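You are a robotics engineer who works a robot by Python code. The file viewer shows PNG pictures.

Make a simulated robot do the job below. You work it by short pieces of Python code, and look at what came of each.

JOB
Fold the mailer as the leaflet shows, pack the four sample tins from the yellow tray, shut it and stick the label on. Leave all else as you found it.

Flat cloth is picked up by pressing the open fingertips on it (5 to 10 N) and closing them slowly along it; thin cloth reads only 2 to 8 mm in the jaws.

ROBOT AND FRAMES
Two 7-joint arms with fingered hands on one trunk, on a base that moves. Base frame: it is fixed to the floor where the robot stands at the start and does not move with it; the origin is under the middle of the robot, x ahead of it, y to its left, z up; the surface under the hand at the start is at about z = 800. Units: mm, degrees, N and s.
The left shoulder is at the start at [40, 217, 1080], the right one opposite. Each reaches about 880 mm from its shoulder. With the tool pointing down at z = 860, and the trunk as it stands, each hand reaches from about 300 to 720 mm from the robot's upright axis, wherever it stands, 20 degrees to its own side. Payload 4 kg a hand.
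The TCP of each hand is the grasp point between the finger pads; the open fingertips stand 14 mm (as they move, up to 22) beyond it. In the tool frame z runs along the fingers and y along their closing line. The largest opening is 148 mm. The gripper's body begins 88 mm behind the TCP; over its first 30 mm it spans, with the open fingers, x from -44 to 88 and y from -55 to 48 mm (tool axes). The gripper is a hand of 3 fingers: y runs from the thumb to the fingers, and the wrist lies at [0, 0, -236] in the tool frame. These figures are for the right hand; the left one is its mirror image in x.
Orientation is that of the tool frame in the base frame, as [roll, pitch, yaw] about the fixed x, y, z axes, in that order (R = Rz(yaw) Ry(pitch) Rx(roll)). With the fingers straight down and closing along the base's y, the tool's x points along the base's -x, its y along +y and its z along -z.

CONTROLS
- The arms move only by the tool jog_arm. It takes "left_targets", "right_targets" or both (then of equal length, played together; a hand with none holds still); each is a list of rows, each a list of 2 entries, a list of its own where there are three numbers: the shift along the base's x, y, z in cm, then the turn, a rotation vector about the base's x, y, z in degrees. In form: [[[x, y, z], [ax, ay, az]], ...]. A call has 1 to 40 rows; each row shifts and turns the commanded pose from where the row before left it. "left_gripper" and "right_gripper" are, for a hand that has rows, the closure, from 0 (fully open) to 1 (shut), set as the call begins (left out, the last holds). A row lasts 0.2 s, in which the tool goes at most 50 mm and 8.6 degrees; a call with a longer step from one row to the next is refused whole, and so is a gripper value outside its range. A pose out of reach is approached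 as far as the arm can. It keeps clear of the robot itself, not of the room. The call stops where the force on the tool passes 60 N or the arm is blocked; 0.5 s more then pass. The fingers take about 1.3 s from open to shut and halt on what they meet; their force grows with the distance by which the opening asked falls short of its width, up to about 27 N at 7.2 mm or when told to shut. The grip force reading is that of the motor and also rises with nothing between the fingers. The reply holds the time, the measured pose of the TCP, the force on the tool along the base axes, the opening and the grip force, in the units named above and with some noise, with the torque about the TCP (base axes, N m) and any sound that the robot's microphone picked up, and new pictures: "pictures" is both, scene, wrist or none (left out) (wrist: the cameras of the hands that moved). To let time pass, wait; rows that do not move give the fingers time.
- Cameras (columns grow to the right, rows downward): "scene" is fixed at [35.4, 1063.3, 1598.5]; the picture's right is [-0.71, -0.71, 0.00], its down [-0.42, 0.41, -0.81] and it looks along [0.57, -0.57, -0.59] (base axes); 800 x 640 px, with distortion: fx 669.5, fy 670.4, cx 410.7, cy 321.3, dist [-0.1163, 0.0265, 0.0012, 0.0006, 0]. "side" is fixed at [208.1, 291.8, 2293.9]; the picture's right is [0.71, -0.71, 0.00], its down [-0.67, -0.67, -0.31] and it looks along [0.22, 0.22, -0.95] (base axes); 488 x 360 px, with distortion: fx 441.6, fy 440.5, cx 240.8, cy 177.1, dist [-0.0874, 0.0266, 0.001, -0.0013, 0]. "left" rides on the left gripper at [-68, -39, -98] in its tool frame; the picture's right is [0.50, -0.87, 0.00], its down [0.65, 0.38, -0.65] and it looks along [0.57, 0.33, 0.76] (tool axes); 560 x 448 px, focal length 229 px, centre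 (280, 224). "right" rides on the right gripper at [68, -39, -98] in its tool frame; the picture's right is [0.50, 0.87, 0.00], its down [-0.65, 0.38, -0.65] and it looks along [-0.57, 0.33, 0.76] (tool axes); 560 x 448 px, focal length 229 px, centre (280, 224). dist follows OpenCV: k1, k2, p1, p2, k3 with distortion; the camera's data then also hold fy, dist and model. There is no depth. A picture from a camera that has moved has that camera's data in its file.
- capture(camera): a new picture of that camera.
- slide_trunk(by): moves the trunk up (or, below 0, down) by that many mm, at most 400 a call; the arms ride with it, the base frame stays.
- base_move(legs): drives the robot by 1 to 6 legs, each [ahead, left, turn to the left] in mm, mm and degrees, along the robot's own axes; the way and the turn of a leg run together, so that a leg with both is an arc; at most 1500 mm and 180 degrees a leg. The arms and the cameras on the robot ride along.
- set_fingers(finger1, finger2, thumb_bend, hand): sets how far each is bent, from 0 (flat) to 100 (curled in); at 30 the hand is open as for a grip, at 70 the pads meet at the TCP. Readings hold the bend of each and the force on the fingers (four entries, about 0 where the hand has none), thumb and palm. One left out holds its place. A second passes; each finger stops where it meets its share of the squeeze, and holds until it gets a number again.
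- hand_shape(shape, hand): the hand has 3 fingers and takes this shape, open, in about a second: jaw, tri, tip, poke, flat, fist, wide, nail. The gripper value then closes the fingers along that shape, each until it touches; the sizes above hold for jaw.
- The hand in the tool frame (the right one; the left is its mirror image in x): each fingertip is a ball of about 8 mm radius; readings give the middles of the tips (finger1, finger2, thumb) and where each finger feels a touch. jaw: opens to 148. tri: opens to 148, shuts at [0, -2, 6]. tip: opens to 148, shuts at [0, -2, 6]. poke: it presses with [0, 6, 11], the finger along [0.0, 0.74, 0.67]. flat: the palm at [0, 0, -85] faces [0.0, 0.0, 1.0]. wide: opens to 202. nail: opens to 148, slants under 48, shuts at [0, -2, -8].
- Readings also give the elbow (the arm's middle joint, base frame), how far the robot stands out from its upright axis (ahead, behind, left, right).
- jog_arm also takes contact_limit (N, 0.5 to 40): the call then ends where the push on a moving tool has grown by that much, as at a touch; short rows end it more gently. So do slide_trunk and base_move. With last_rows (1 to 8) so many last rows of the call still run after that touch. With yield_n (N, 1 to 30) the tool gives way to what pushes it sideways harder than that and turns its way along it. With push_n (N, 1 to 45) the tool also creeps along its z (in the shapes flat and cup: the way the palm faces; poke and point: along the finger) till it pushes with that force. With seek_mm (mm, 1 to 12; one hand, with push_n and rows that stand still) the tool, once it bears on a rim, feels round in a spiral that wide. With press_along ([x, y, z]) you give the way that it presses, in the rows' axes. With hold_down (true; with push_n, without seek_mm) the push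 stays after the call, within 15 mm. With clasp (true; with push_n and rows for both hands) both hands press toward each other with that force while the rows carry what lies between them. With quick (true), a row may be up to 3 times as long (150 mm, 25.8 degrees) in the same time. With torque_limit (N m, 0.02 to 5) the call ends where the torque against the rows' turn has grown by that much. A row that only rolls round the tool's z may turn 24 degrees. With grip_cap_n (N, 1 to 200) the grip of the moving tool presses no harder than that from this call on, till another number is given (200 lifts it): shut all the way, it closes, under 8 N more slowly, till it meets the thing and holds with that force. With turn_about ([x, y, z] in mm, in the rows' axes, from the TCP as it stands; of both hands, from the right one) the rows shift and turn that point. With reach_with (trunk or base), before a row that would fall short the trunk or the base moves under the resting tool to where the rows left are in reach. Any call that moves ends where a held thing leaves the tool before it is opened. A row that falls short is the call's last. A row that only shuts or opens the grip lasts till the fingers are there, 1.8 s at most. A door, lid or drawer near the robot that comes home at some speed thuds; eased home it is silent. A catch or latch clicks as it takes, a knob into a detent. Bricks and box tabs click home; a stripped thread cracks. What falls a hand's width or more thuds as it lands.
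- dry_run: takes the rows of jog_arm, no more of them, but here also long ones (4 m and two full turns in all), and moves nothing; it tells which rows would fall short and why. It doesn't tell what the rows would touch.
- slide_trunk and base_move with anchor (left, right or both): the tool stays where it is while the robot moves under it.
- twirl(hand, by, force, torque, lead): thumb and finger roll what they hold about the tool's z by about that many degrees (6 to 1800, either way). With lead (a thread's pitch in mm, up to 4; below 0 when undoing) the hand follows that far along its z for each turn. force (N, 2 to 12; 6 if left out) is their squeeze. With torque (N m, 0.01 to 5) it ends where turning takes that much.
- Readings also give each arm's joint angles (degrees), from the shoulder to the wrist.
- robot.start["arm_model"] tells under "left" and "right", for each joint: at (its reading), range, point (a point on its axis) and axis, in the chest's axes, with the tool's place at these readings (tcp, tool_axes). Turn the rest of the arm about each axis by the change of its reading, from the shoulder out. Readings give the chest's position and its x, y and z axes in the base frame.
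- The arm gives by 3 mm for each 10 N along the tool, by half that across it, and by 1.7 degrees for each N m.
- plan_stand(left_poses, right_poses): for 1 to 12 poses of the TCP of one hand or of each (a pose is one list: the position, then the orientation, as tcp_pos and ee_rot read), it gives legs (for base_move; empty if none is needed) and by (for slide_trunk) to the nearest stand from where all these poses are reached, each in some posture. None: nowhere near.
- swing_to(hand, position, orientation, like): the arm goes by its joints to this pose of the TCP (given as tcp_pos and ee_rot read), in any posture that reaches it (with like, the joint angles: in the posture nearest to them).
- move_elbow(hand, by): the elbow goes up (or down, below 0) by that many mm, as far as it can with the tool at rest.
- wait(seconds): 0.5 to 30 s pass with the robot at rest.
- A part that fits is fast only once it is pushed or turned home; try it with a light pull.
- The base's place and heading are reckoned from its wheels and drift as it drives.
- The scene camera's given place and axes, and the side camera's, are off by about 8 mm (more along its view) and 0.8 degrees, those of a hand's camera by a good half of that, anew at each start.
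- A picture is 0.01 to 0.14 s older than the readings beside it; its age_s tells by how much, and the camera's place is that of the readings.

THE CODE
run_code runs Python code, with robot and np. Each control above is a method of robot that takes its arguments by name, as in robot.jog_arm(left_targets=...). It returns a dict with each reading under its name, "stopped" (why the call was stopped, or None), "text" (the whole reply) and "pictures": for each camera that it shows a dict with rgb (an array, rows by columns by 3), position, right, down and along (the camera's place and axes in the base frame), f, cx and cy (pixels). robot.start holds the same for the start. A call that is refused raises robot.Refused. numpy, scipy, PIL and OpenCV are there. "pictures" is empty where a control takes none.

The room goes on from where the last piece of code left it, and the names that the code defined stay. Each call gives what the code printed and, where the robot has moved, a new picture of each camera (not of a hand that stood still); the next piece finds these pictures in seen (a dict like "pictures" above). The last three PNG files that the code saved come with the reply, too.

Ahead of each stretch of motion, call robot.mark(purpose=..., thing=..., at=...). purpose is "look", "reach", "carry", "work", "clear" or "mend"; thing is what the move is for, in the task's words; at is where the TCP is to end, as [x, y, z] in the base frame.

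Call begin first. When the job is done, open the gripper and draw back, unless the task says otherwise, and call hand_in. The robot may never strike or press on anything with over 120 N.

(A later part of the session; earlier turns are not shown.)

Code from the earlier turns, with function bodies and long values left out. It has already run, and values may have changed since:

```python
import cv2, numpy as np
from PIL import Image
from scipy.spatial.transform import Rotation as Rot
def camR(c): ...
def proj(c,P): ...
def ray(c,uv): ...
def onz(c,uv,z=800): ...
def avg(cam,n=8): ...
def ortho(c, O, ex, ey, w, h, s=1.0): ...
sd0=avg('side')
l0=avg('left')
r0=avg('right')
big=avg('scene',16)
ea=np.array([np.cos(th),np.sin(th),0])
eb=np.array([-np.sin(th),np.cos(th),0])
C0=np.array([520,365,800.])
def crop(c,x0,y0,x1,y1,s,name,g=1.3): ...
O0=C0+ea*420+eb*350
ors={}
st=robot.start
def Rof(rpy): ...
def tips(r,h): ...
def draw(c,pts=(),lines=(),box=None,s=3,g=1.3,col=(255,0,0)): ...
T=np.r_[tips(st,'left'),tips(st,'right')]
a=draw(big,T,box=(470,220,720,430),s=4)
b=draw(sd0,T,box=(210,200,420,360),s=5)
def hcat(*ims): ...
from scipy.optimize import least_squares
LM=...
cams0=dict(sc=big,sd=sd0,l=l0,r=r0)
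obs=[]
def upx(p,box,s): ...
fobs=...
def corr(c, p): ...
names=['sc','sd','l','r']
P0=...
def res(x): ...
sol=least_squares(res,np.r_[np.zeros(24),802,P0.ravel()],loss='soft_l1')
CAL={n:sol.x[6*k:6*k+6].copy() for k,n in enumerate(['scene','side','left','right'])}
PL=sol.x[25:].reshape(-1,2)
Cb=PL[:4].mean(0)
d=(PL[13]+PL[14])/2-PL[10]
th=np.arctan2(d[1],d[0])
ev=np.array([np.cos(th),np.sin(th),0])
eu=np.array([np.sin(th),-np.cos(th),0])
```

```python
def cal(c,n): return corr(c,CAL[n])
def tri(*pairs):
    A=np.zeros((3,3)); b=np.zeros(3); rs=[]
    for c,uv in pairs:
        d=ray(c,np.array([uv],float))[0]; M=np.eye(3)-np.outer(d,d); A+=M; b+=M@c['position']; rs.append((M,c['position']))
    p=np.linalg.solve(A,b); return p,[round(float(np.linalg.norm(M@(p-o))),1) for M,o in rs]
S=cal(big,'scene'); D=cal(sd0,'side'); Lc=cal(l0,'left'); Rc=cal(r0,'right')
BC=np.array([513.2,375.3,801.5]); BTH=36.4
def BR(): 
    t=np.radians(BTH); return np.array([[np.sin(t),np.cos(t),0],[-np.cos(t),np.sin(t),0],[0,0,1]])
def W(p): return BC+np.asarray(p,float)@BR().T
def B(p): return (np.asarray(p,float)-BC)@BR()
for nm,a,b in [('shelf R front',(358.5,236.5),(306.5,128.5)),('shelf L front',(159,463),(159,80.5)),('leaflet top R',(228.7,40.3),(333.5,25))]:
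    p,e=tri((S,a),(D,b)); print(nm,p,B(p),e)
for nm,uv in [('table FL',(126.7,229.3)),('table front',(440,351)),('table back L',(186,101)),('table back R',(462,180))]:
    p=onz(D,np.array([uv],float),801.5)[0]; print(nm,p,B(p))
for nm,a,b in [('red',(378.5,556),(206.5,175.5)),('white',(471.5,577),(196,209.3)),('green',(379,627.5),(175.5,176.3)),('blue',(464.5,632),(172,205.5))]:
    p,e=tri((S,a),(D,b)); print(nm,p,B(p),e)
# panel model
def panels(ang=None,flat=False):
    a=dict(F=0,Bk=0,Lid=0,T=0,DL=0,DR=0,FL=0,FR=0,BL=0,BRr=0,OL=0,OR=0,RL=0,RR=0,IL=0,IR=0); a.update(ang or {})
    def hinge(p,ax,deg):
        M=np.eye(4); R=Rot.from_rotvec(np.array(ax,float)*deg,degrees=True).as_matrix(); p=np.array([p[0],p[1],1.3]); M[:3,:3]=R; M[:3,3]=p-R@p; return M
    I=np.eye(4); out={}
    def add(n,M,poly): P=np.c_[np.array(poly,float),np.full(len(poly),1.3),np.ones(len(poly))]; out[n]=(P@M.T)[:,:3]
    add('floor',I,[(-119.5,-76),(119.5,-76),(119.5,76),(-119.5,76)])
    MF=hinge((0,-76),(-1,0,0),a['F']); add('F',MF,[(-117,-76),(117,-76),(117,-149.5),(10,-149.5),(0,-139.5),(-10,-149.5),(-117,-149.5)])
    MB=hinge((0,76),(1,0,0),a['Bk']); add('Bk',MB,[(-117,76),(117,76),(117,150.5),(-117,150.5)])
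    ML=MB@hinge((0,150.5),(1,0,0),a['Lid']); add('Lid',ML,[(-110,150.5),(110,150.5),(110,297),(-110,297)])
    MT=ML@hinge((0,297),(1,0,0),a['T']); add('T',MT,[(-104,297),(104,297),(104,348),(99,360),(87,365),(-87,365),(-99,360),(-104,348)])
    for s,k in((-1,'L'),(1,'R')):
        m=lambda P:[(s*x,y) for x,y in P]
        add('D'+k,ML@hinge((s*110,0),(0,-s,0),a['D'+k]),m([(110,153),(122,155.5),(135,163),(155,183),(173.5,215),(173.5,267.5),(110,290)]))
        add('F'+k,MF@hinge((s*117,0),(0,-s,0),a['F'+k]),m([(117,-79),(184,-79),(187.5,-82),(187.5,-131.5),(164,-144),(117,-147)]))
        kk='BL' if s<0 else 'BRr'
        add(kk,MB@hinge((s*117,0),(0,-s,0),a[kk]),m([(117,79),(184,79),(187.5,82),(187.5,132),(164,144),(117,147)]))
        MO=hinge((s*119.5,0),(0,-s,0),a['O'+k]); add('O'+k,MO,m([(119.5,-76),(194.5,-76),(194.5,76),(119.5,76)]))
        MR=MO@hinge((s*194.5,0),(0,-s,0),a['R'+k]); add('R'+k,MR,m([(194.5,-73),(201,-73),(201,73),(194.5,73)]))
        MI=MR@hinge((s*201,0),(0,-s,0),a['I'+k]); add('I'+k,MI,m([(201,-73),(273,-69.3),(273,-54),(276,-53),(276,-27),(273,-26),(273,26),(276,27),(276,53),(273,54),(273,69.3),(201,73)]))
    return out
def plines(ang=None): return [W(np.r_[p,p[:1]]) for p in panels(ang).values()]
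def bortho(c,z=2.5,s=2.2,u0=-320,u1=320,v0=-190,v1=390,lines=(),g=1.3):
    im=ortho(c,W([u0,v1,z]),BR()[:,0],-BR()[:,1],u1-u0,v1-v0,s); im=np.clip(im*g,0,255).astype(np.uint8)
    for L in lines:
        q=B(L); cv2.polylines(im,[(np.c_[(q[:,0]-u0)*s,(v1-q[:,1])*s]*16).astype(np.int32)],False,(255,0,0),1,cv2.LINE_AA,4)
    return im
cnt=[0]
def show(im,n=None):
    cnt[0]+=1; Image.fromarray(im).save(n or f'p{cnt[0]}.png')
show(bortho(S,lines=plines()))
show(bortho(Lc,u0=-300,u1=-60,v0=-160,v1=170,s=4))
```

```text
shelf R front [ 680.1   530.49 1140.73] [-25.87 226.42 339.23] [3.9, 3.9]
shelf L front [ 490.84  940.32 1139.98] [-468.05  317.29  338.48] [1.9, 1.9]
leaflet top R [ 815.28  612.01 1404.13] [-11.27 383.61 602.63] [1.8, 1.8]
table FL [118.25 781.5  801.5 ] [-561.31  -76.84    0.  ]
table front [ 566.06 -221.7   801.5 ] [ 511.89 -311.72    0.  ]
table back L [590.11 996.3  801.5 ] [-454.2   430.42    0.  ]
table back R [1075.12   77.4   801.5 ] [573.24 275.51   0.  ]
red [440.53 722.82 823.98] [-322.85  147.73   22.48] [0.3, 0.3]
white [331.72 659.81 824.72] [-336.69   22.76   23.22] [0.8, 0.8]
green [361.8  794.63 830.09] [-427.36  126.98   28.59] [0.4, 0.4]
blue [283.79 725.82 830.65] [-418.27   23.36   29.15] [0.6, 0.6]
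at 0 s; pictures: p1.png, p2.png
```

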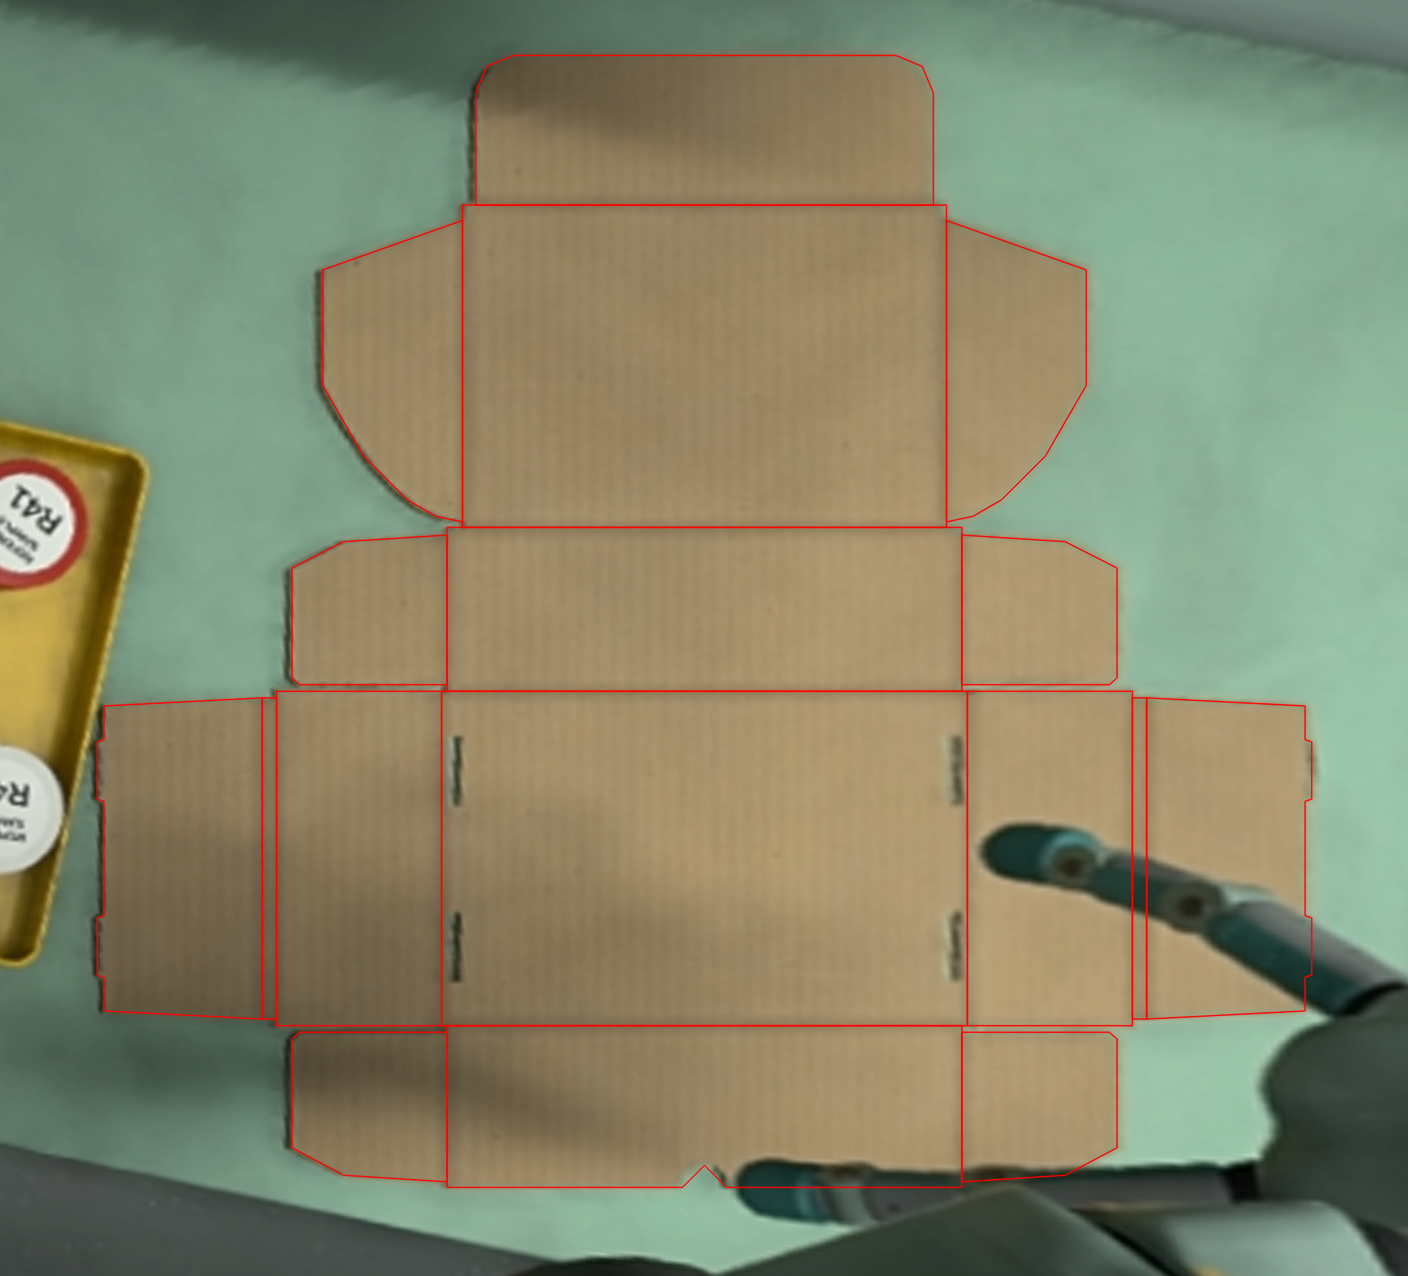

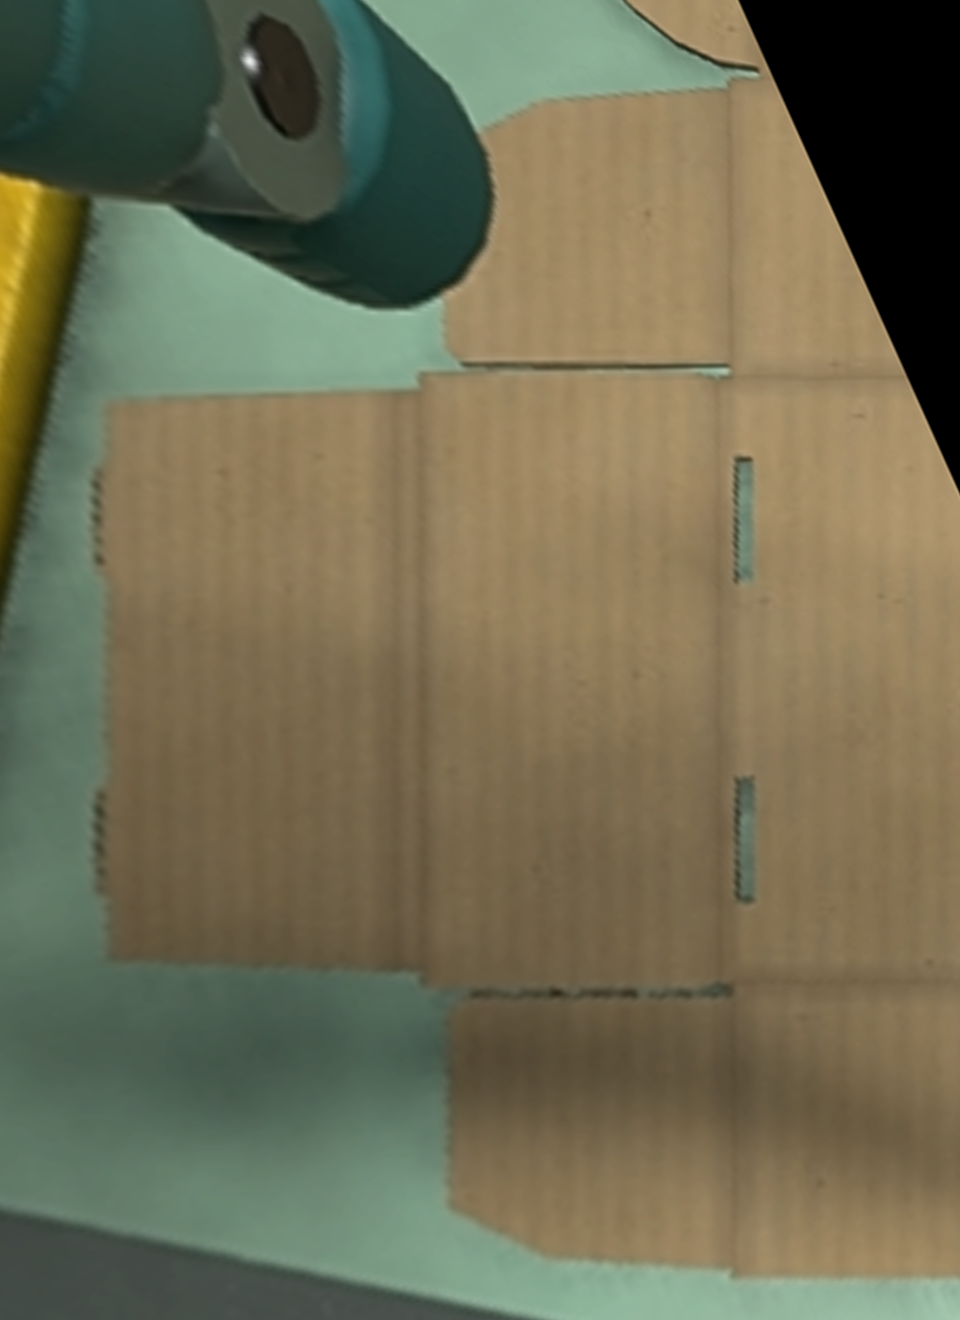

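```python
AM=st['arm_model']
def fk(h,q):
    m=AM[h]; R=np.eye(3); t=np.zeros(3); pts=[]; axs=[]
    for p,a,q0,qq in zip(m['point'],m['axis'],m['at'],q):
        p=np.array(p); a=np.array(a)/np.linalg.norm(a)
        pts.append(R@p+t); axs.append(R@a)
        Ri=Rot.from_rotvec(a*np.radians(qq-q0)).as_matrix()
        t=R@(p-Ri@p)+t; R=R@Ri
    U,_,Vt=np.linalg.svd(np.array(m['tool_axes']).T)
    return R@np.array(m['tcp'])+t,R@(U@Vt),np.array(pts),np.array(axs)
def ik(h,p,R,q0,it=150):
    lo,hi=np.array(AM[h]['range']).T; lo=lo+3; hi=hi-3; q=np.clip(np.array(q0,float),lo,hi)
    for _ in range(it):
        pp,RR,pts,axs=fk(h,q); e=np.r_[p-pp,Rot.from_matrix(R@RR.T).as_rotvec()*250]
        if np.linalg.norm(e)<0.5: break
        J=np.r_[np.cross(axs,pp-pts).T,axs.T*250]
        for k in range(3):
            dq=np.degrees(J.T@np.linalg.solve(J@J.T+400*np.eye(6),e))
            bl=((q<=lo+1e-6)&(dq<0))|((q>=hi-1e-6)&(dq>0))
            if not bl.any(): break
            J[:,bl]=0
        dq*=min(1,12/np.abs(dq).max()); q=np.clip(q+dq,lo,hi)
    return q,np.linalg.norm(e)
# tool orientation in box frame: az = direction (deg from +u) in which the tool's y points when upright; lean = way the fingers point (deg), tilt
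def TR(az,tilt=0,lean=0):
    a=np.radians(az); y=np.array([np.cos(a),np.sin(a),0]); z=np.array([0,0,-1.]); R=np.c_[np.cross(y,z),y,z]
    l=np.radians(lean); ax=np.cross(z,[np.cos(l),np.sin(l),0])
    return Rot.from_rotvec(ax*tilt,degrees=True).as_matrix()@R
M_=np.array([[0,1,0],[-1,0,0],[0,0,1.]]) # box->chest
def test(h,p,R,Dist=500,dz=0,q0=None):
    pc=M_@(np.array(p,float)+[0,Dist,801.5-1080.6-dz])-[4,2,0]
    q,e=ik(h,pc,M_@R,q0 if q0 is not None else AM[h]['at']); el=M_.T@fk(h,q)[2][3]+[0,-Dist,279+dz]
    return q.round(),round(e,1),el.round()
for Dist,dz in((500,0),(500,80),(500,160)):
    print(Dist,dz)
    for az in (90,210,-30): print(' R front nail',az,test('right',[40,-130,10],TR(az,25,90),Dist,dz))
    for az in (135,255,15): print(' R dust nail',az,test('right',[130,175,10],TR(az,25,135),Dist,dz))
    for az in (180,60,300): print(' R side nail',az,test('right',[255,0,10],TR(az,25,180),Dist,dz))
    for az in (0,120,240): print(' L side nail',az,test('left',[-255,0,10],TR(az,25,0),Dist,dz))
    for az in (0,120,240): print(' L hold',az,test('left',[-70,0,15],TR(az,30,0),Dist,dz))
# finger joints seen by left cam
lc=dict(position=np.array([-68,-39,-98.]),right=np.array([.5,-.866,0]),down=np.array([.654,.378,-.654]),along=np.array([.567,.327,.756]),f=229.2,cx=280,cy=224)
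for uv,az in(((1225,504),-90),((1163,326),-90),((50,503),150),((152,322),150)):
    d=ray(lc,np.array([uv])/2.5)[0]; r=np.array([np.cos(np.radians(az)),np.sin(np.radians(az)),0]); n=np.cross(r,[0,0,1]); n*=np.sign(n@lc['position'])
    t=(9-n@lc['position'])/(n@d); p=lc['position']+t*d; print(p@r,p[2])
```

```text
500 0
 R front nail 90 (array([  38.,   31.,  -29.,  127., -161.,  135.,  169.]), np.float64(180.2), array([ 395., -245.,   45.]))
 R front nail 210 (array([  91.,   15., -105.,  138., -159.,  115.,  148.]), np.float64(0.1), array([ 283., -104.,  281.]))
 R front nail -30 (array([ 106.,    9., -120.,  138., -147.,   92.,   48.]), np.float64(0.5), array([ 248., -109.,  366.]))
 R dust nail 135 (array([  72.,   25.,  -65.,   68., -134.,   89.,  147.]), np.float64(0.1), array([ 350., -134.,  188.]))
 R dust nail 255 (array([  82.,   28.,  -86.,   68., -115.,   74.,   35.]), np.float64(0.3), array([ 361., -129.,  238.]))
 R dust nail 15 (array([  78.,   12.,   -8.,    5., -161.,  107.,  169.]), np.float64(189.9), array([ 293., -109.,  233.]))
 R side nail 180 (array([  69.,   55.,  -69.,   95., -110.,   95.,   98.]), np.float64(0.0), array([ 501., -242.,  207.]))
 R side nail 60 (array([  48.,   37.,  -21.,   82., -161.,  149.,  169.]), np.float64(48.7), array([ 430., -224.,  101.]))
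 R side nail 300 (array([ 82.,  56., -89.,  95., -98.,  83., -20.]), np.float64(0.0), array([ 506., -239.,  249.]))
 L side nail 0 (array([ 112.,   48., -144.,  123., -137.,   30., -169.]), np.float64(122.8), array([-475., -219.,  357.]))
 L side nail 120 (array([  68.,   55.,  -67.,   95., -111.,   96., -143.]), np.float64(0.1), array([-496., -243.,  204.]))
 L side nail 240 (array([  55.,   49.,  -45.,   95., -128.,  113.,  -30.]), np.float64(0.0), array([-477., -244.,  152.]))
 L hold 0 (array([ 115.,   25., -144.,  116., -112.,   13., -169.]), np.float64(59.3), array([-352., -148.,  404.]))
 L hold 120 (array([  65.,   35.,  -64.,  100., -120.,   93., -120.]), np.float64(0.0), array([-401., -173.,  162.]))
 L hold 240 (array([  53.,   27.,  -43.,  100., -142.,  116.,  -13.]), np.float64(0.4), array([-363., -183.,   98.]))
500 80
 R front nail 90 (array([  16.,   29.,  -22.,  126., -161.,  111.,  169.]), np.float64(177.4), array([ 386., -350.,   54.]))
 R front nail 210 (array([  94.,    7., -127.,  133., -161.,   94.,  169.]), np.float64(0.4), array([240., -99., 368.]))
 R front nail -30 (array([  97.,    4., -131.,  133., -159.,   89.,   55.]), np.float64(0.2), array([223., -99., 389.]))
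 R dust nail 135 (array([  65.,   23.,  -64.,   63., -135.,   80.,  145.]), np.float64(0.0), array([ 337., -144.,  225.]))
 R dust nail 255 (array([  75.,   25.,  -88.,   63., -115.,   65.,   34.]), np.float64(0.4), array([ 349., -133.,  274.]))
code8:23: RuntimeWarning: divide by zero encountered in scalar divide
  dq*=min(1,12/np.abs(dq).max()); q=np.clip(q+dq,lo,hi)
 R dust nail 15 (array([  66.,   11.,   12.,    5., -161.,   87.,  169.]), np.float64(179.3), array([ 296., -125.,  245.]))
 R side nail 180 (array([  61.,   53.,  -71.,   90., -111.,   86.,   96.]), np.float64(0.1), array([ 493., -247.,  251.]))
 R side nail 60 (array([  39.,   33.,  -17.,   78., -161.,  138.,  169.]), np.float64(45.7), array([ 411., -246.,  137.]))
 R side nail 300 (array([ 75.,  54., -92.,  90., -97.,  73., -21.]), np.float64(0.1), array([ 497., -235.,  296.]))
 L side nail 0 (array([ 101.,   48., -144.,  113., -142.,   21., -169.]), np.float64(103.7), array([-473., -207.,  386.]))
 L side nail 120 (array([  60.,   53.,  -69.,   90., -111.,   87., -144.]), np.float64(0.1), array([-488., -247.,  249.]))
 L side nail 240 (array([  48.,   48.,  -48.,   90., -127.,  102.,  -31.]), np.float64(0.0), array([-470., -257.,  200.]))
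 L hold 0 (array([ 104.,   24., -144.,  108., -117.,   11., -169.]), np.float64(48.0), array([-346., -128.,  421.]))
 L hold 120 (array([  58.,   34.,  -67.,   95., -122.,   85., -122.]), np.float64(0.0), array([-396., -187.,  204.]))
 L hold 240 (array([  46.,   27.,  -45.,   95., -142.,  106.,  -15.]), np.float64(0.4), array([-361., -208.,  144.]))
500 160
 R front nail 90 (array([   2.,   25.,  -21.,  117., -161.,   89.,  169.]), np.float64(168.0), array([ 360., -424.,  104.]))
 R front nail 210 (array([  86.,    5., -133.,  121., -161.,   86.,  169.]), np.float64(18.4), array([ 226., -101.,  396.]))
 R front nail -30 (array([  93.,   -5., -144.,  123., -161.,   77.,   68.]), np.float64(7.9), array([ 171., -101.,  436.]))
 R dust nail 135 (array([  59.,   19.,  -63.,   52., -134.,   71.,  141.]), np.float64(0.2), array([ 310., -153.,  269.]))
 R dust nail 255 (array([  68.,   21.,  -88.,   52., -112.,   57.,   29.]), np.float64(0.2), array([ 321., -137.,  310.]))
 R dust nail 15 (array([  57.,    8.,   29.,    5., -161.,   68.,  169.]), np.float64(160.2), array([ 285., -149.,  266.]))
 R side nail 180 (array([  54.,   49.,  -72.,   82., -110.,   77.,   93.]), np.float64(0.0), array([ 476., -247.,  294.]))
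 R side nail 60 (array([  33.,   29.,  -14.,   71., -161.,  125.,  169.]), np.float64(37.8), array([ 388., -262.,  185.]))
 R side nail 300 (array([ 67.,  50., -95.,  82., -94.,  64., -24.]), np.float64(0.0), array([ 479., -227.,  339.]))
 L side nail 0 (array([  90.,   45., -144.,  102., -143.,   11., -169.]), np.float64(85.6), array([-460., -193.,  419.]))
 L side nail 120 (array([  53.,   49.,  -71.,   82., -110.,   78., -148.]), np.float64(0.1), array([-471., -248.,  294.]))
 L side nail 240 (array([  42.,   44.,  -50.,   82., -126.,   92.,  -34.]), np.float64(0.2), array([-454., -263.,  250.]))
 L hold 0 (array([  93.,   22., -144.,   99., -121.,    8., -169.]), np.float64(41.5), array([-335., -119.,  437.]))
 L hold 120 (array([  52.,   32.,  -70.,   87., -122.,   76., -126.]), np.float64(0.0), array([-382., -200.,  250.]))
 L hold 240 (array([  40.,   25.,  -47.,   87., -141.,   95.,  -18.]), np.float64(0.5), array([-351., -229.,  195.]))
69.89940573781655 -47.6721699012468
83.18019114675658 -12.25117824249108
77.46678783279965 -52.847165482560214
89.37413948410287 -19.869416394021243
at 0 s; pictures: none, as the robot has not moved
```

```python
LAST=[st]
def rep(r,hs=('left','right')):
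    LAST[0]=r
    print('t',r['clock'],'stopped',r['stopped'],[l for l in r['text'].split('\n') if not l.startswith(('left_','right_','clock','trunk','robot x','stands','chest'))])
    for h in hs:
        R=BR().T@Rof(r[h+'_ee_rot'])
        print(' ',h,'tcp',B(r[h+'_tcp_pos']).round(1),'F',(np.array(r[h+'_force'])@BR()).round(1),'w',r[h+'_grip_width'],r[h+'_shape'],'ff',r[h+'_finger forces'],'\n     tips',B(tips(r,h)).round(1).tolist(),'q',np.round(r[h+'_joint angles']).tolist(),'el',B(r[h+'_elbow']).round())
    return r
robot.mark(purpose='reach',thing='mailer blank',at=[560,330,981])
r=rep(robot.base_move(legs=[[98,32,36.4]]))
print(r['robot x, y, heading'],r['chest position'],r['chest axes'])
```

```text
t 2.3 stopped None []
  left tcp [-421.6 -150.5  201.4] F [-0.  -0.4 -0.4] w 148.0 jaw ff [0.0, 0.1, 0.0, 0.0, 0.0, 0.1] 
     tips [[-462.5, -79.4, 195.1], [-461.8, -222.5, 194.7], [-339.4, -149.8, 195.2]] q [106.0, 72.0, -78.0, 109.0, -137.0, 149.0, -111.0] el [-558. -367.  325.]
  right tcp [-70.2 -90.1 179.2] F [ 0.6 -0.3  0.8] w 147.8 jaw ff [0.1, 0.0, 0.1, 0.1, 0.0, 0.0] 
     tips [[-110.4, -161.7, 172.9], [-112.4, -19.2, 172.8], [12.6, -89.5, 172.7]] q [102.0, 4.0, -80.0, 88.0, -122.0, 125.0, 132.0] el [ 198. -136.  362.]
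[80.0, 61.0, 37.0] [81.5, 62.3, 1078.5] [[0.7968, 0.6043, -0.0038], [-0.6043, 0.7968, -0.0013], [0.0023, 0.0033, 1.0]]
at 2 s; pictures: scene, right, left, side
```

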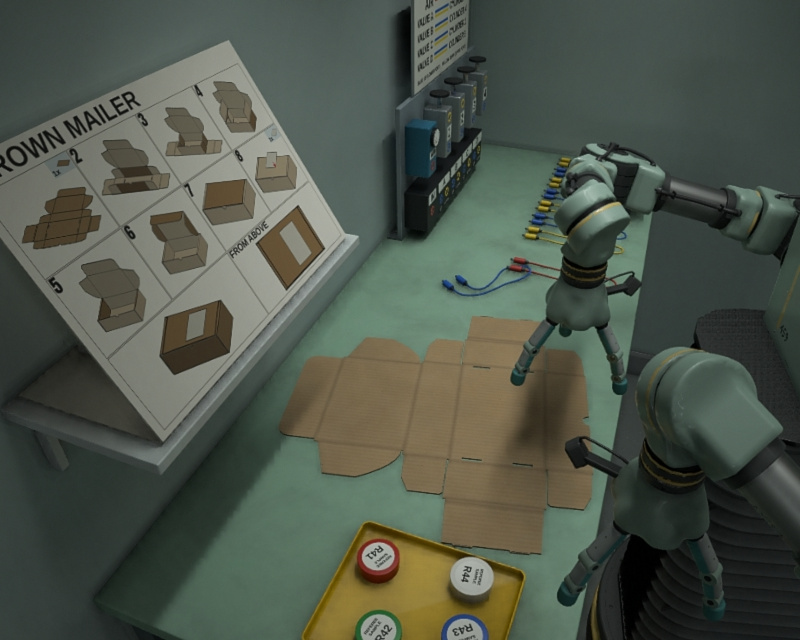

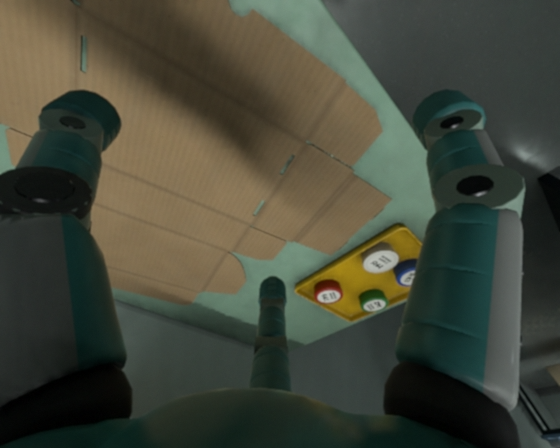

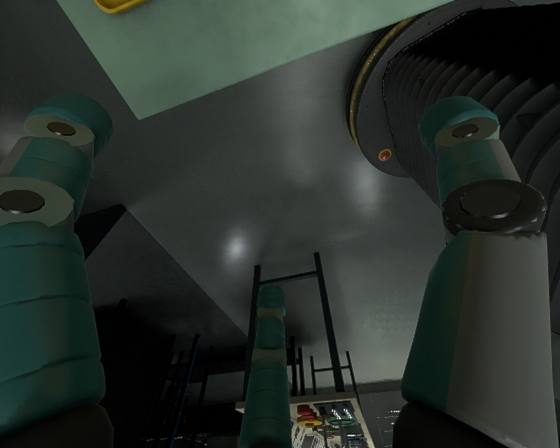

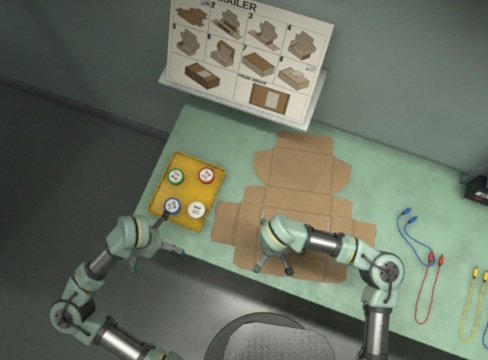

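```python
def grab(n,k=4): return cal(avg(n,k),n)
def alltips(r=None): r=r or LAST[0]; return np.r_[tips(r,'left'),tips(r,'right')]
raw1={n:avg(n,6) for n in('scene','side','right','left')}; r1=LAST[0]
S1,D1,R1=[cal(raw1[n],n) for n in('scene','side','right')]
show(draw(S1,alltips(),box=(490,340,750,630),s=5))
show(draw(D1,alltips(),box=(110,200,330,300),s=6))
show(bortho(R1,lines=plines(),s=2))
```

```text
at 2 s; pictures: p3.png, p4.png, p5.png
```

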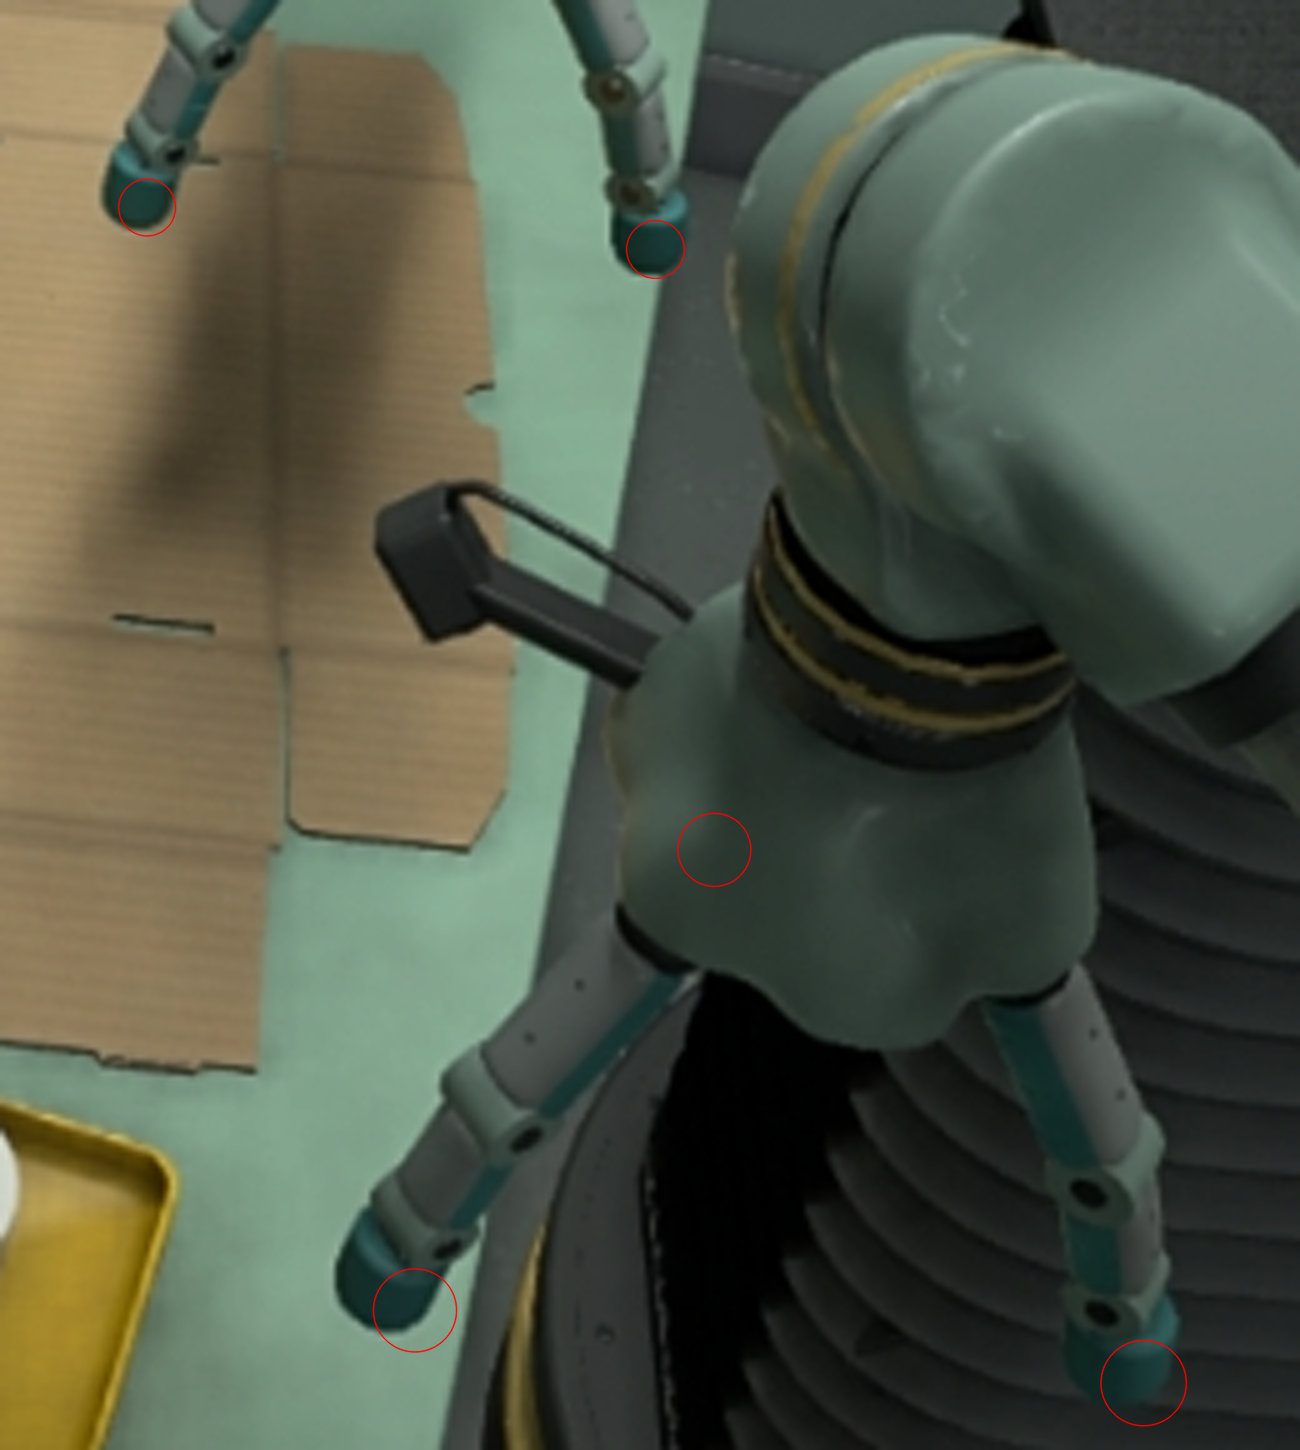

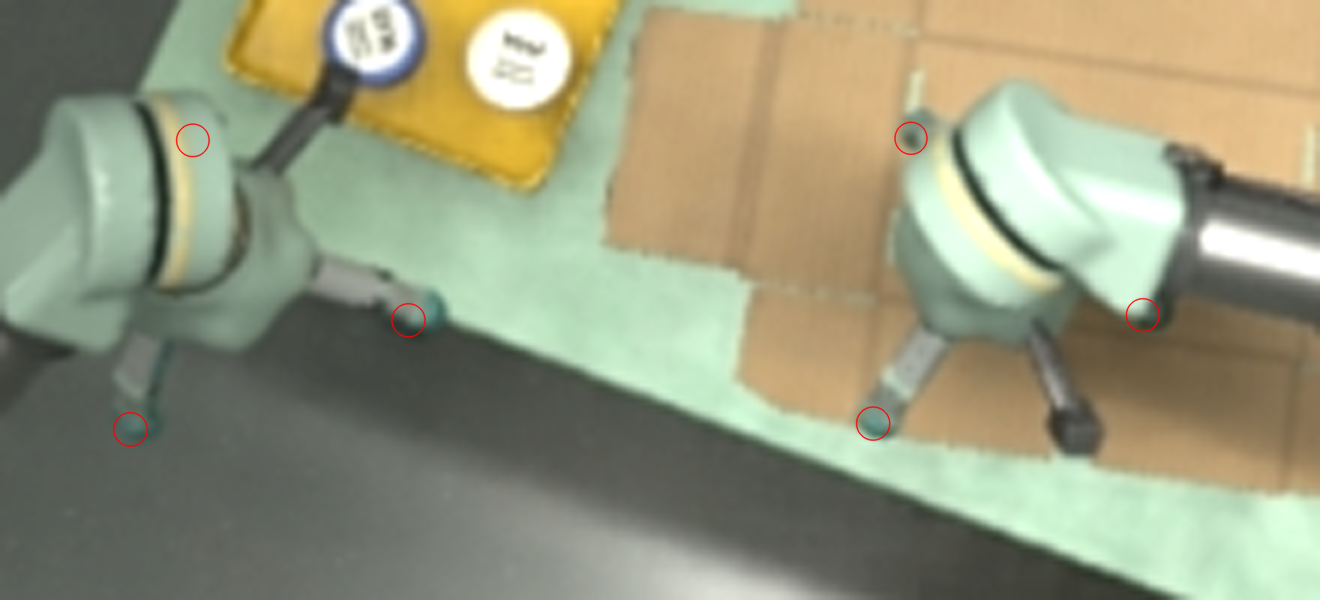

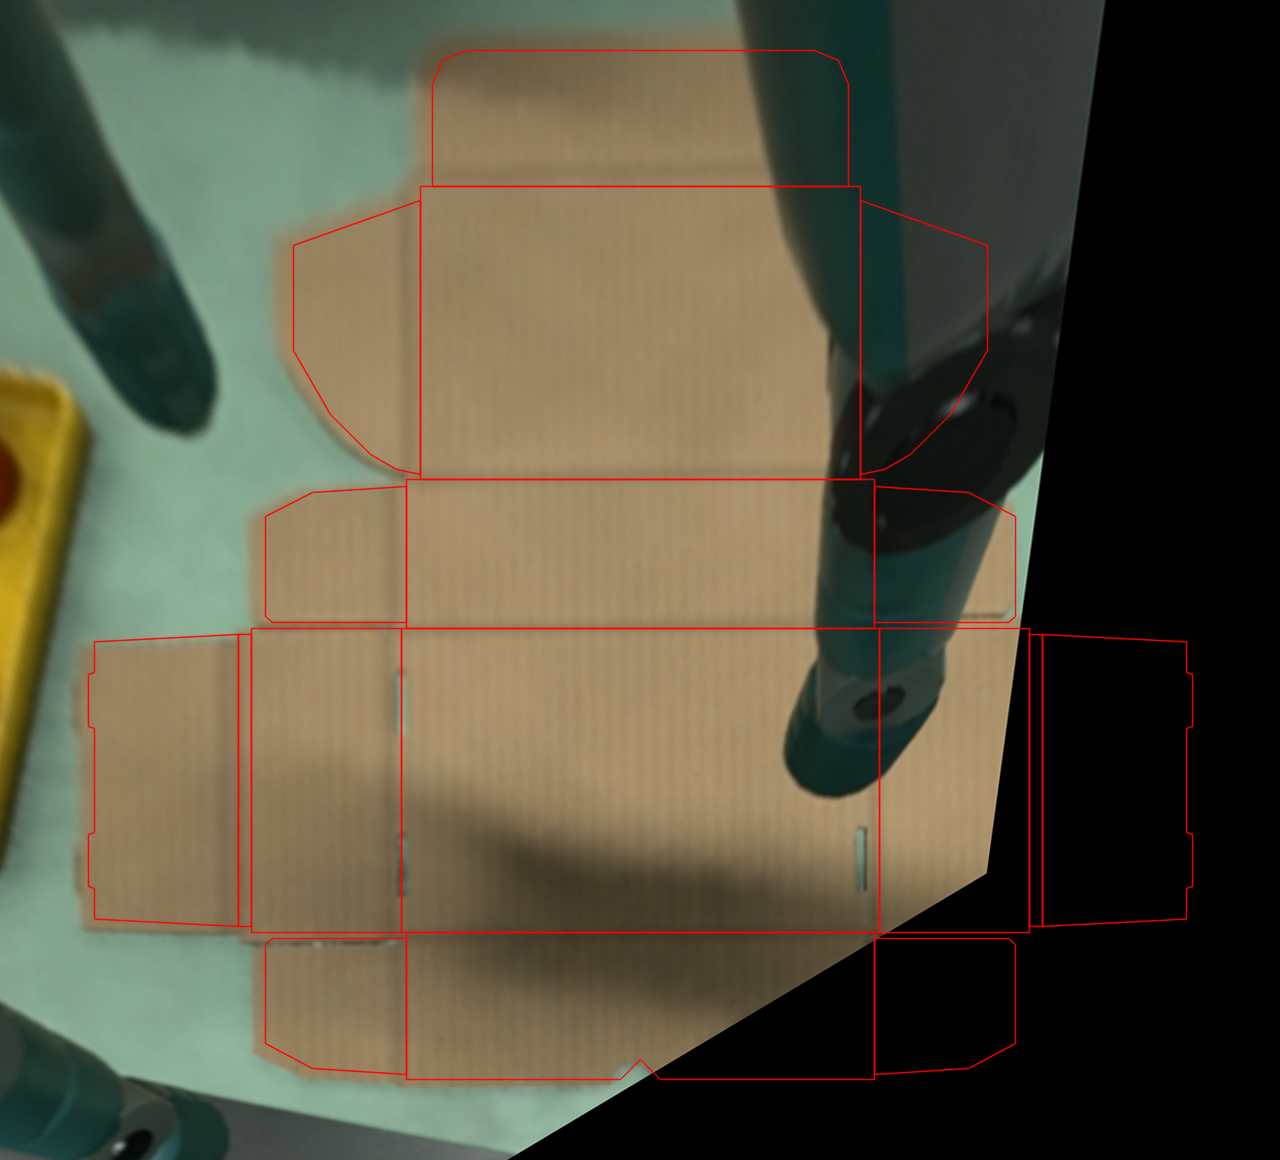

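```python
from scipy.ndimage import map_coordinates
half=[(10,-149.5),(117,-149.5),None,(119,-146.8),(164,-144),(187.5,-131.5),(187.5,-82),None,(201,-73),(273,-69.3),(273,-54),None,(273,-26),(273,26),None,(273,54),(273,69.3),(201,73),None,(187.5,82),(187.5,132),(164,144),(135,146),None,(173.5,215),(173.5,267.5),(110,290),None,(104,300),(104,345),None,(85,365),(0,365)]
EP=[];EN=[]
for s in(1,-1):
    for a,b in zip(half[:-1],half[1:]):
        if a is None or b is None: continue
        a=np.array(a,float);b=np.array(b,float);L=np.linalg.norm(b-a);d=(b-a)/L
        for t in np.arange(5,L-4,8): EP.append((a+d*t)*[s,1]); EN.append(np.array([d[1],-d[0]])*[s,1])
EP=np.array(EP);EN=np.array(EN)
def edges(c,rng=12,sel=None):
    im=c['rgb'].astype(float); ch=(im[...,0]-im[...,1])/(im[...,0]+im[...,1]+10); lum=im.sum(-1); out=[]
    ts=np.arange(-rng,rng+.01,.25)
    for i,(p,n) in enumerate(zip(EP,EN)):
        if sel is not None and not sel(p): continue
        P=W(np.c_[p+ts[:,None]*n,np.full(len(ts),1.5)]); u=proj(c,P)
        if (u<2).any() or (u[:,0]>im.shape[1]-3).any() or (u[:,1]>im.shape[0]-3).any(): continue
        v=map_coordinates(ch,[u[:,1],u[:,0]],order=1); l=map_coordinates(lum,[u[:,1],u[:,0]],order=1)
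        a,b=v[:8].mean(),v[-8:].mean()
        if a<0.04 or b>-0.04 or b<-0.2 or l[-8:].mean()<0.75*l[:8].mean() or l[-8:].mean()>1.8*l[:8].mean(): continue
        m=(a+b)/2; k=np.where((v[:-1]>m)&(v[1:]<=m))[0]
        if len(k)!=1: continue
        k=k[0]; f=(v[k]-m)/(v[k]-v[k+1]); out.append((i,u[k]+(u[k+1]-u[k])*f))
    return out
def xf(c,d):
    R=Rot.from_euler('z',d[2],degrees=True).as_matrix(); e=dict(c); e['position']=R@c['position']+[d[0],d[1],0]
    for k in('right','down','along'): e[k]=R@c[k]
    return e
VIEWS=[(big,'scene',1),(sd0,'side',1),(l0,'left',1),(r0,'right',1),(raw1['right'],'right',0),(raw1['scene'],'scene',1)]
EO=[edges(cal(c,n)) for c,n,_ in VIEWS]; print([len(e) for e in EO])
T1=alltips(r1)
FO=[('scene' if n=='sc' else 'side',p,u,1) for n,p,u in fobs]
FO+=[('scene',T1[4],upx((138,196),(490,340),5),0),('scene',T1[3],upx((650,243),(490,340),5),0),('scene',T1[0],upx((386,1285),(490,340),5),0),('scene',T1[1],upx((1120,1358),(490,340),5),0),
('side',T1[1],upx((138,422),(110,200),6),0),('side',T1[2],upx((426,310),(110,200),6),0),('side',T1[3],upx((877,420),(110,200),6),0)]
CN=['scene','side','left','right']; NOM=dict(scene=big,side=sd0)
def res(x):
    cp={n:x[6*k:6*k+6] for k,n in enumerate(CN)}; d=x[24:27]; bx=x[27:31]; sc=x[31:33]; r=[]
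    t=np.radians(bx[3]); Rb=np.array([[np.sin(t),np.cos(t),0],[-np.cos(t),np.sin(t),0],[0,0,1]])
    for (c,n,old),eo in zip(VIEWS,EO):
        c=corr(c,cp[n]); c=xf(c,d) if old else c
        idx=[e[0] for e in eo]; uv=np.array([e[1] for e in eo])
        cb=(c['position']-bx[:3])@Rb; facing=((cb[:2]-EP[idx])*EN[idx]).sum(1)>0
        q=(onz(c,uv,bx[2]+np.where(facing,0.4,1.5))-bx[:3])@Rb
        e=((q[:,:2]-EP[idx]*sc)*EN[idx]).sum(1); dist=np.linalg.norm(q-cb,axis=1)
        r.append(e/(dist/c['f']*dist/cb[2]*0.7+0.5))
    Rd=Rot.from_euler('z',d[2],degrees=True).as_matrix()
    for n,p,u,old in FO:
        c=xf(corr(NOM[n],cp[n]),d); p=Rd@p+[d[0],d[1],0] if old else p
        r.append((proj(c,p[None])[0]-u)/0.6)
    for n in CN: r.append(cp[n]/(np.array([.6,.6,.6,6,6,10]) if n in('scene','side') else np.array([.35,.35,.35,3,3,4])))
    r.append(d/[4,4,1]); r.append([(bx[2]-800)/5])
    return np.concatenate(r)
X=np.r_[np.concatenate([CAL[n] for n in CN]),0,0,0,BC,BTH,1,1]
sol=least_squares(res,X,loss='soft_l1',x_scale=np.r_[np.ones(31),.01,.01]); X=sol.x
print(X[:24].reshape(4,6),X[24:31],X[31:33]*100,np.sqrt(np.mean(sol.fun**2)),np.sqrt(np.diag(np.linalg.inv(sol.jac.T@sol.jac)))[24:31])
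k=sum(len(e) for e in EO); print(sol.fun[k:k+2*len(FO)].reshape(-1,2).T)
```

```text
[161, 172, 58, 103, 76, 165]
[[ 0.28  0.17 -0.22  1.96 -0.57 -3.23]
 [ 0.64  0.75  0.17 -2.39  0.27 16.1 ]
 [ 0.1  -0.54  0.09  5.44 -0.44  9.6 ]
 [ 0.33 -0.62 -0.39  5.53  3.55  6.37]] [ -1.4    0.14   0.4  509.19 378.96 802.62  36.87] [100.41 100.34] 0.33996718628350375 [1.4  1.27 0.14 1.25 1.15 1.4  0.15]
[[ 0.53  0.06 -0.67  0.52 -2.17  1.33 -0.37 -1.78  0.92 -1.06  1.87 -1.18  0.73 -1.95  1.39]
 [ 0.34  0.26 -0.47 -0.14 -0.37 -0.58  1.3  -1.57 -0.47 -1.45 -0.14  1.32 -0.56  0.91 -0.01]]
at 2 s; pictures: none, as the robot has not moved
```

```python
CAL={n:X[6*k:6*k+6].copy() for k,n in enumerate(CN)}; DRIFT=X[24:27].copy()
BC=X[27:30].copy(); BTH=X[30]
def cal(c,n):
    c=corr(c,CAL[n]); return xf(c,DRIFT) if n in('scene','side') else c
CMD={}
def sync(h,r=None):
    r=r or LAST[0]; CMD[h]=(np.array(r[h+'_tcp_pos'],float),Rof(r[h+'_ee_rot']))
sync('left');sync('right')
def cur(h): return B(CMD[h][0]),BR().T@CMD[h][1]
def ang(Ra,Rb): return np.degrees(Rot.from_matrix(Rb@Ra.T).magnitude())
def resample(h,wps,v,w,n=None,ease=True,smooth=True):
    P=[cur(h)]+[(np.array(p,float),R) for p,R in wps]
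    L=np.array([max(np.linalg.norm(b[0]-a[0])/v,ang(a[1],b[1])/w,1e-6) for a,b in zip(P[:-1],P[1:])]); S=np.r_[0,np.cumsum(L)]
    need=int(np.ceil(S[-1]*(1.25 if ease else 1)-1e-6)); n=n or max(need,1)
    t=np.arange(1,n+1)/n
    if ease:
        tt=np.linspace(0,1,400); vv=np.minimum(1,np.minimum(tt,1-tt)/0.2+0.05); cc=np.r_[0,np.cumsum(vv[1:])]; t=np.interp(t,tt,cc/cc[-1])
    out=[]
    for s in t*S[-1]:
        k=min(np.searchsorted(S,s,side='right')-1,len(L)-1); f=(s-S[k])/L[k]; a,b=P[k],P[k+1]
        out.append((a[0]+(b[0]-a[0])*f,Rot.from_rotvec(Rot.from_matrix(b[1]@a[1].T).as_rotvec()*f).as_matrix()@a[1]))
    return out
def torows(h,poses):
    p,R=CMD[h]; rows=[]
    for pb,Rb in poses:
        p2,R2=W(pb),BR()@Rb; rows.append([((p2-p)/10).tolist(),Rot.from_matrix(R2@R.T).as_rotvec(degrees=True).tolist()]); p,R=p2,R2
    return rows,(p,R)
def plan(left=None,right=None,v=40,w=7.5,ease=True,n=None,still=0):
    hs={h:x for h,x in(('left',left),('right',right)) if x is not None}
    n=n or max(len(resample(h,x,v,w,ease=ease)) for h,x in hs.items())
    ps={h:resample(h,x,v,w,n,ease) for h,x in hs.items()}
    return {h:p+[p[-1]]*still for h,p in ps.items()}
def dry(**k):
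    ps=plan(**k); r=robot.dry_run(**{h+'_targets':torows(h,p)[0][:40] for h,p in ps.items()}); print(len(list(ps.values())[0]),'rows:',r['text']); return r
def go(left=None,right=None,v=40,w=7.5,ease=True,n=None,still=0,lg=None,rg=None,**kw):
    ps=plan(left,right,v,w,ease,n,still); N=len(list(ps.values())[0]); ch=int(np.ceil(N/np.ceil(N/40)))
    for i in range(0,N,ch):
        a=dict(kw); ends={}
        for h,p in ps.items(): a[h+'_targets'],ends[h]=torows(h,p[i:i+ch])
        if lg is not None: a['left_gripper']=lg
        if rg is not None: a['right_gripper']=rg
        r=robot.jog_arm(**a); LAST[0]=r
        for h in ps:
            CMD[h]=ends[h]
            if r['stopped'] or 'push_n' in kw or 'yield_n' in kw or np.linalg.norm(CMD[h][0]-r[h+'_tcp_pos'])>8: sync(h,r)
        if r['stopped']: break
    return rep(r,list(ps))
def attip(p,R,tip): return np.array(p,float)-R@np.array(tip,float),R
RL1=TR(250,25,70); RN=TR(255,25,135)
Lw=[([-150,-90,110],TR(230,15,70)),([-30,-45,35],RL1)]
Rw=[([110,110,110],TR(235,18,135)),attip([164,164,45],RN,[24,14,-8])]
dry(left=Lw,right=Rw)
```

```text
14 rows: every row is in reach
left fingertips at the last pose, as now bent (base frame): [[401.0, 433.0, 817.0], [442.0, 297.0, 817.0], [528.0, 398.0, 869.0]]
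right fingertips at the last pose, as now bent (base frame): [[733.0, 304.0, 813.0], [678.0, 424.0, 865.0], [819.0, 405.0, 865.0]]
at 2 s; pictures: scene, side
```

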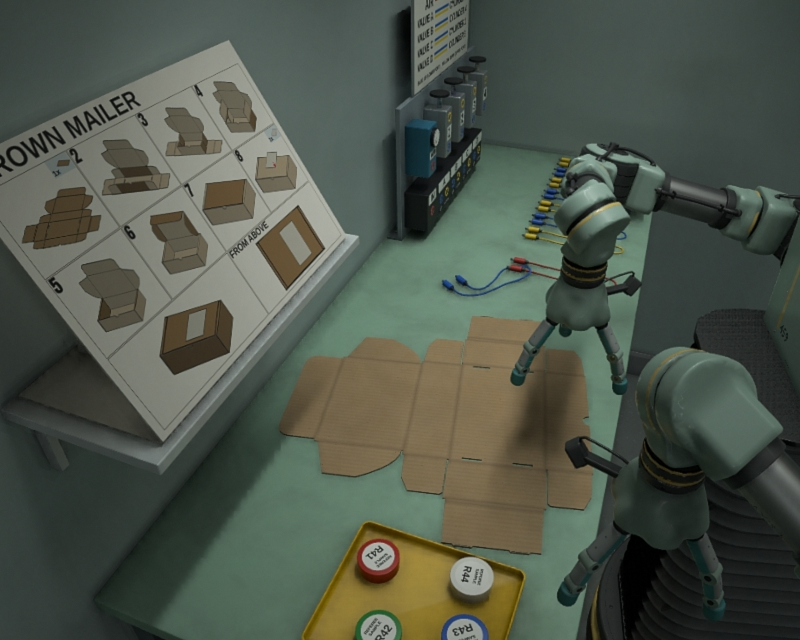

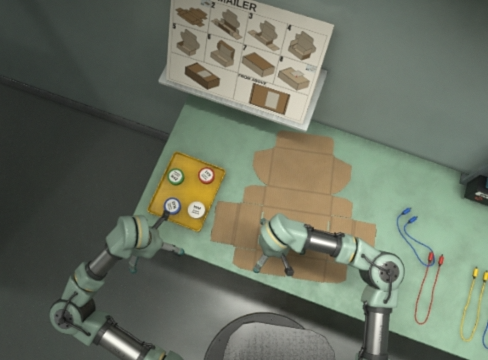

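```python
robot.mark(purpose='reach',thing='mailer back wall and lid',at=W(Rw[-1][0]).tolist())
r=robot.hand_shape(shape='nail',hand='right')
r=go(left=Lw,right=Rw,lg=0.7,rg=0.74)
print(r['right_fingertips'],r['left_fingertips'],r['right_bend'],r['left_bend'])
S=grab('scene'); show(draw(S,alltips(),box=(380,260,600,470),s=6))
```

```text
t 7.2 stopped None ["left joints allow a turn about the tool's z of: [270.0, -140.0]", "right joints allow a turn about the tool's z of: [160.0, -190.0]"]
  left tcp [-30.2 -45.9  36.5] F [ 0.2 -0.1 -0.5] w 43.6 jaw ff [0.1, 0.0, 0.0, 0.1, 0.1, 0.0] 
     tips [[-58.3, -47.3, 24.4], [-8.7, -65.2, 24.8], [-20.3, -17.7, 43.9]] q [81.0, 24.0, -84.0, 119.0, -154.0, 107.0, 39.0] el [-347. -156.  228.]
  right tcp [143.1 185.   48.6] F [0.3 0.5 0.2] w 38.5 nail ff [0.0, 0.0, 0.0, 0.0, 0.0, 0.1] 
     tips [[162.6, 165.0, 44.6], [121.0, 175.2, 61.7], [152.9, 208.3, 62.0]] q [87.0, 23.0, -84.0, 53.0, -112.0, 80.0, 21.0] el [ 327. -147.  260.]
[[23.2, 13.9, -8.2], [-22.9, 12.9, -8.2], [-0.7, -27.4, -8.2]] [[-25.9, 15.1, 6.2], [26.8, 14.7, 6.2], [-0.4, -30.2, 5.8]] [64.0, 64.0, 53.0] [58.0, 58.0, 58.0]
at 7 s; pictures: scene, right, left, side, p6.png
```

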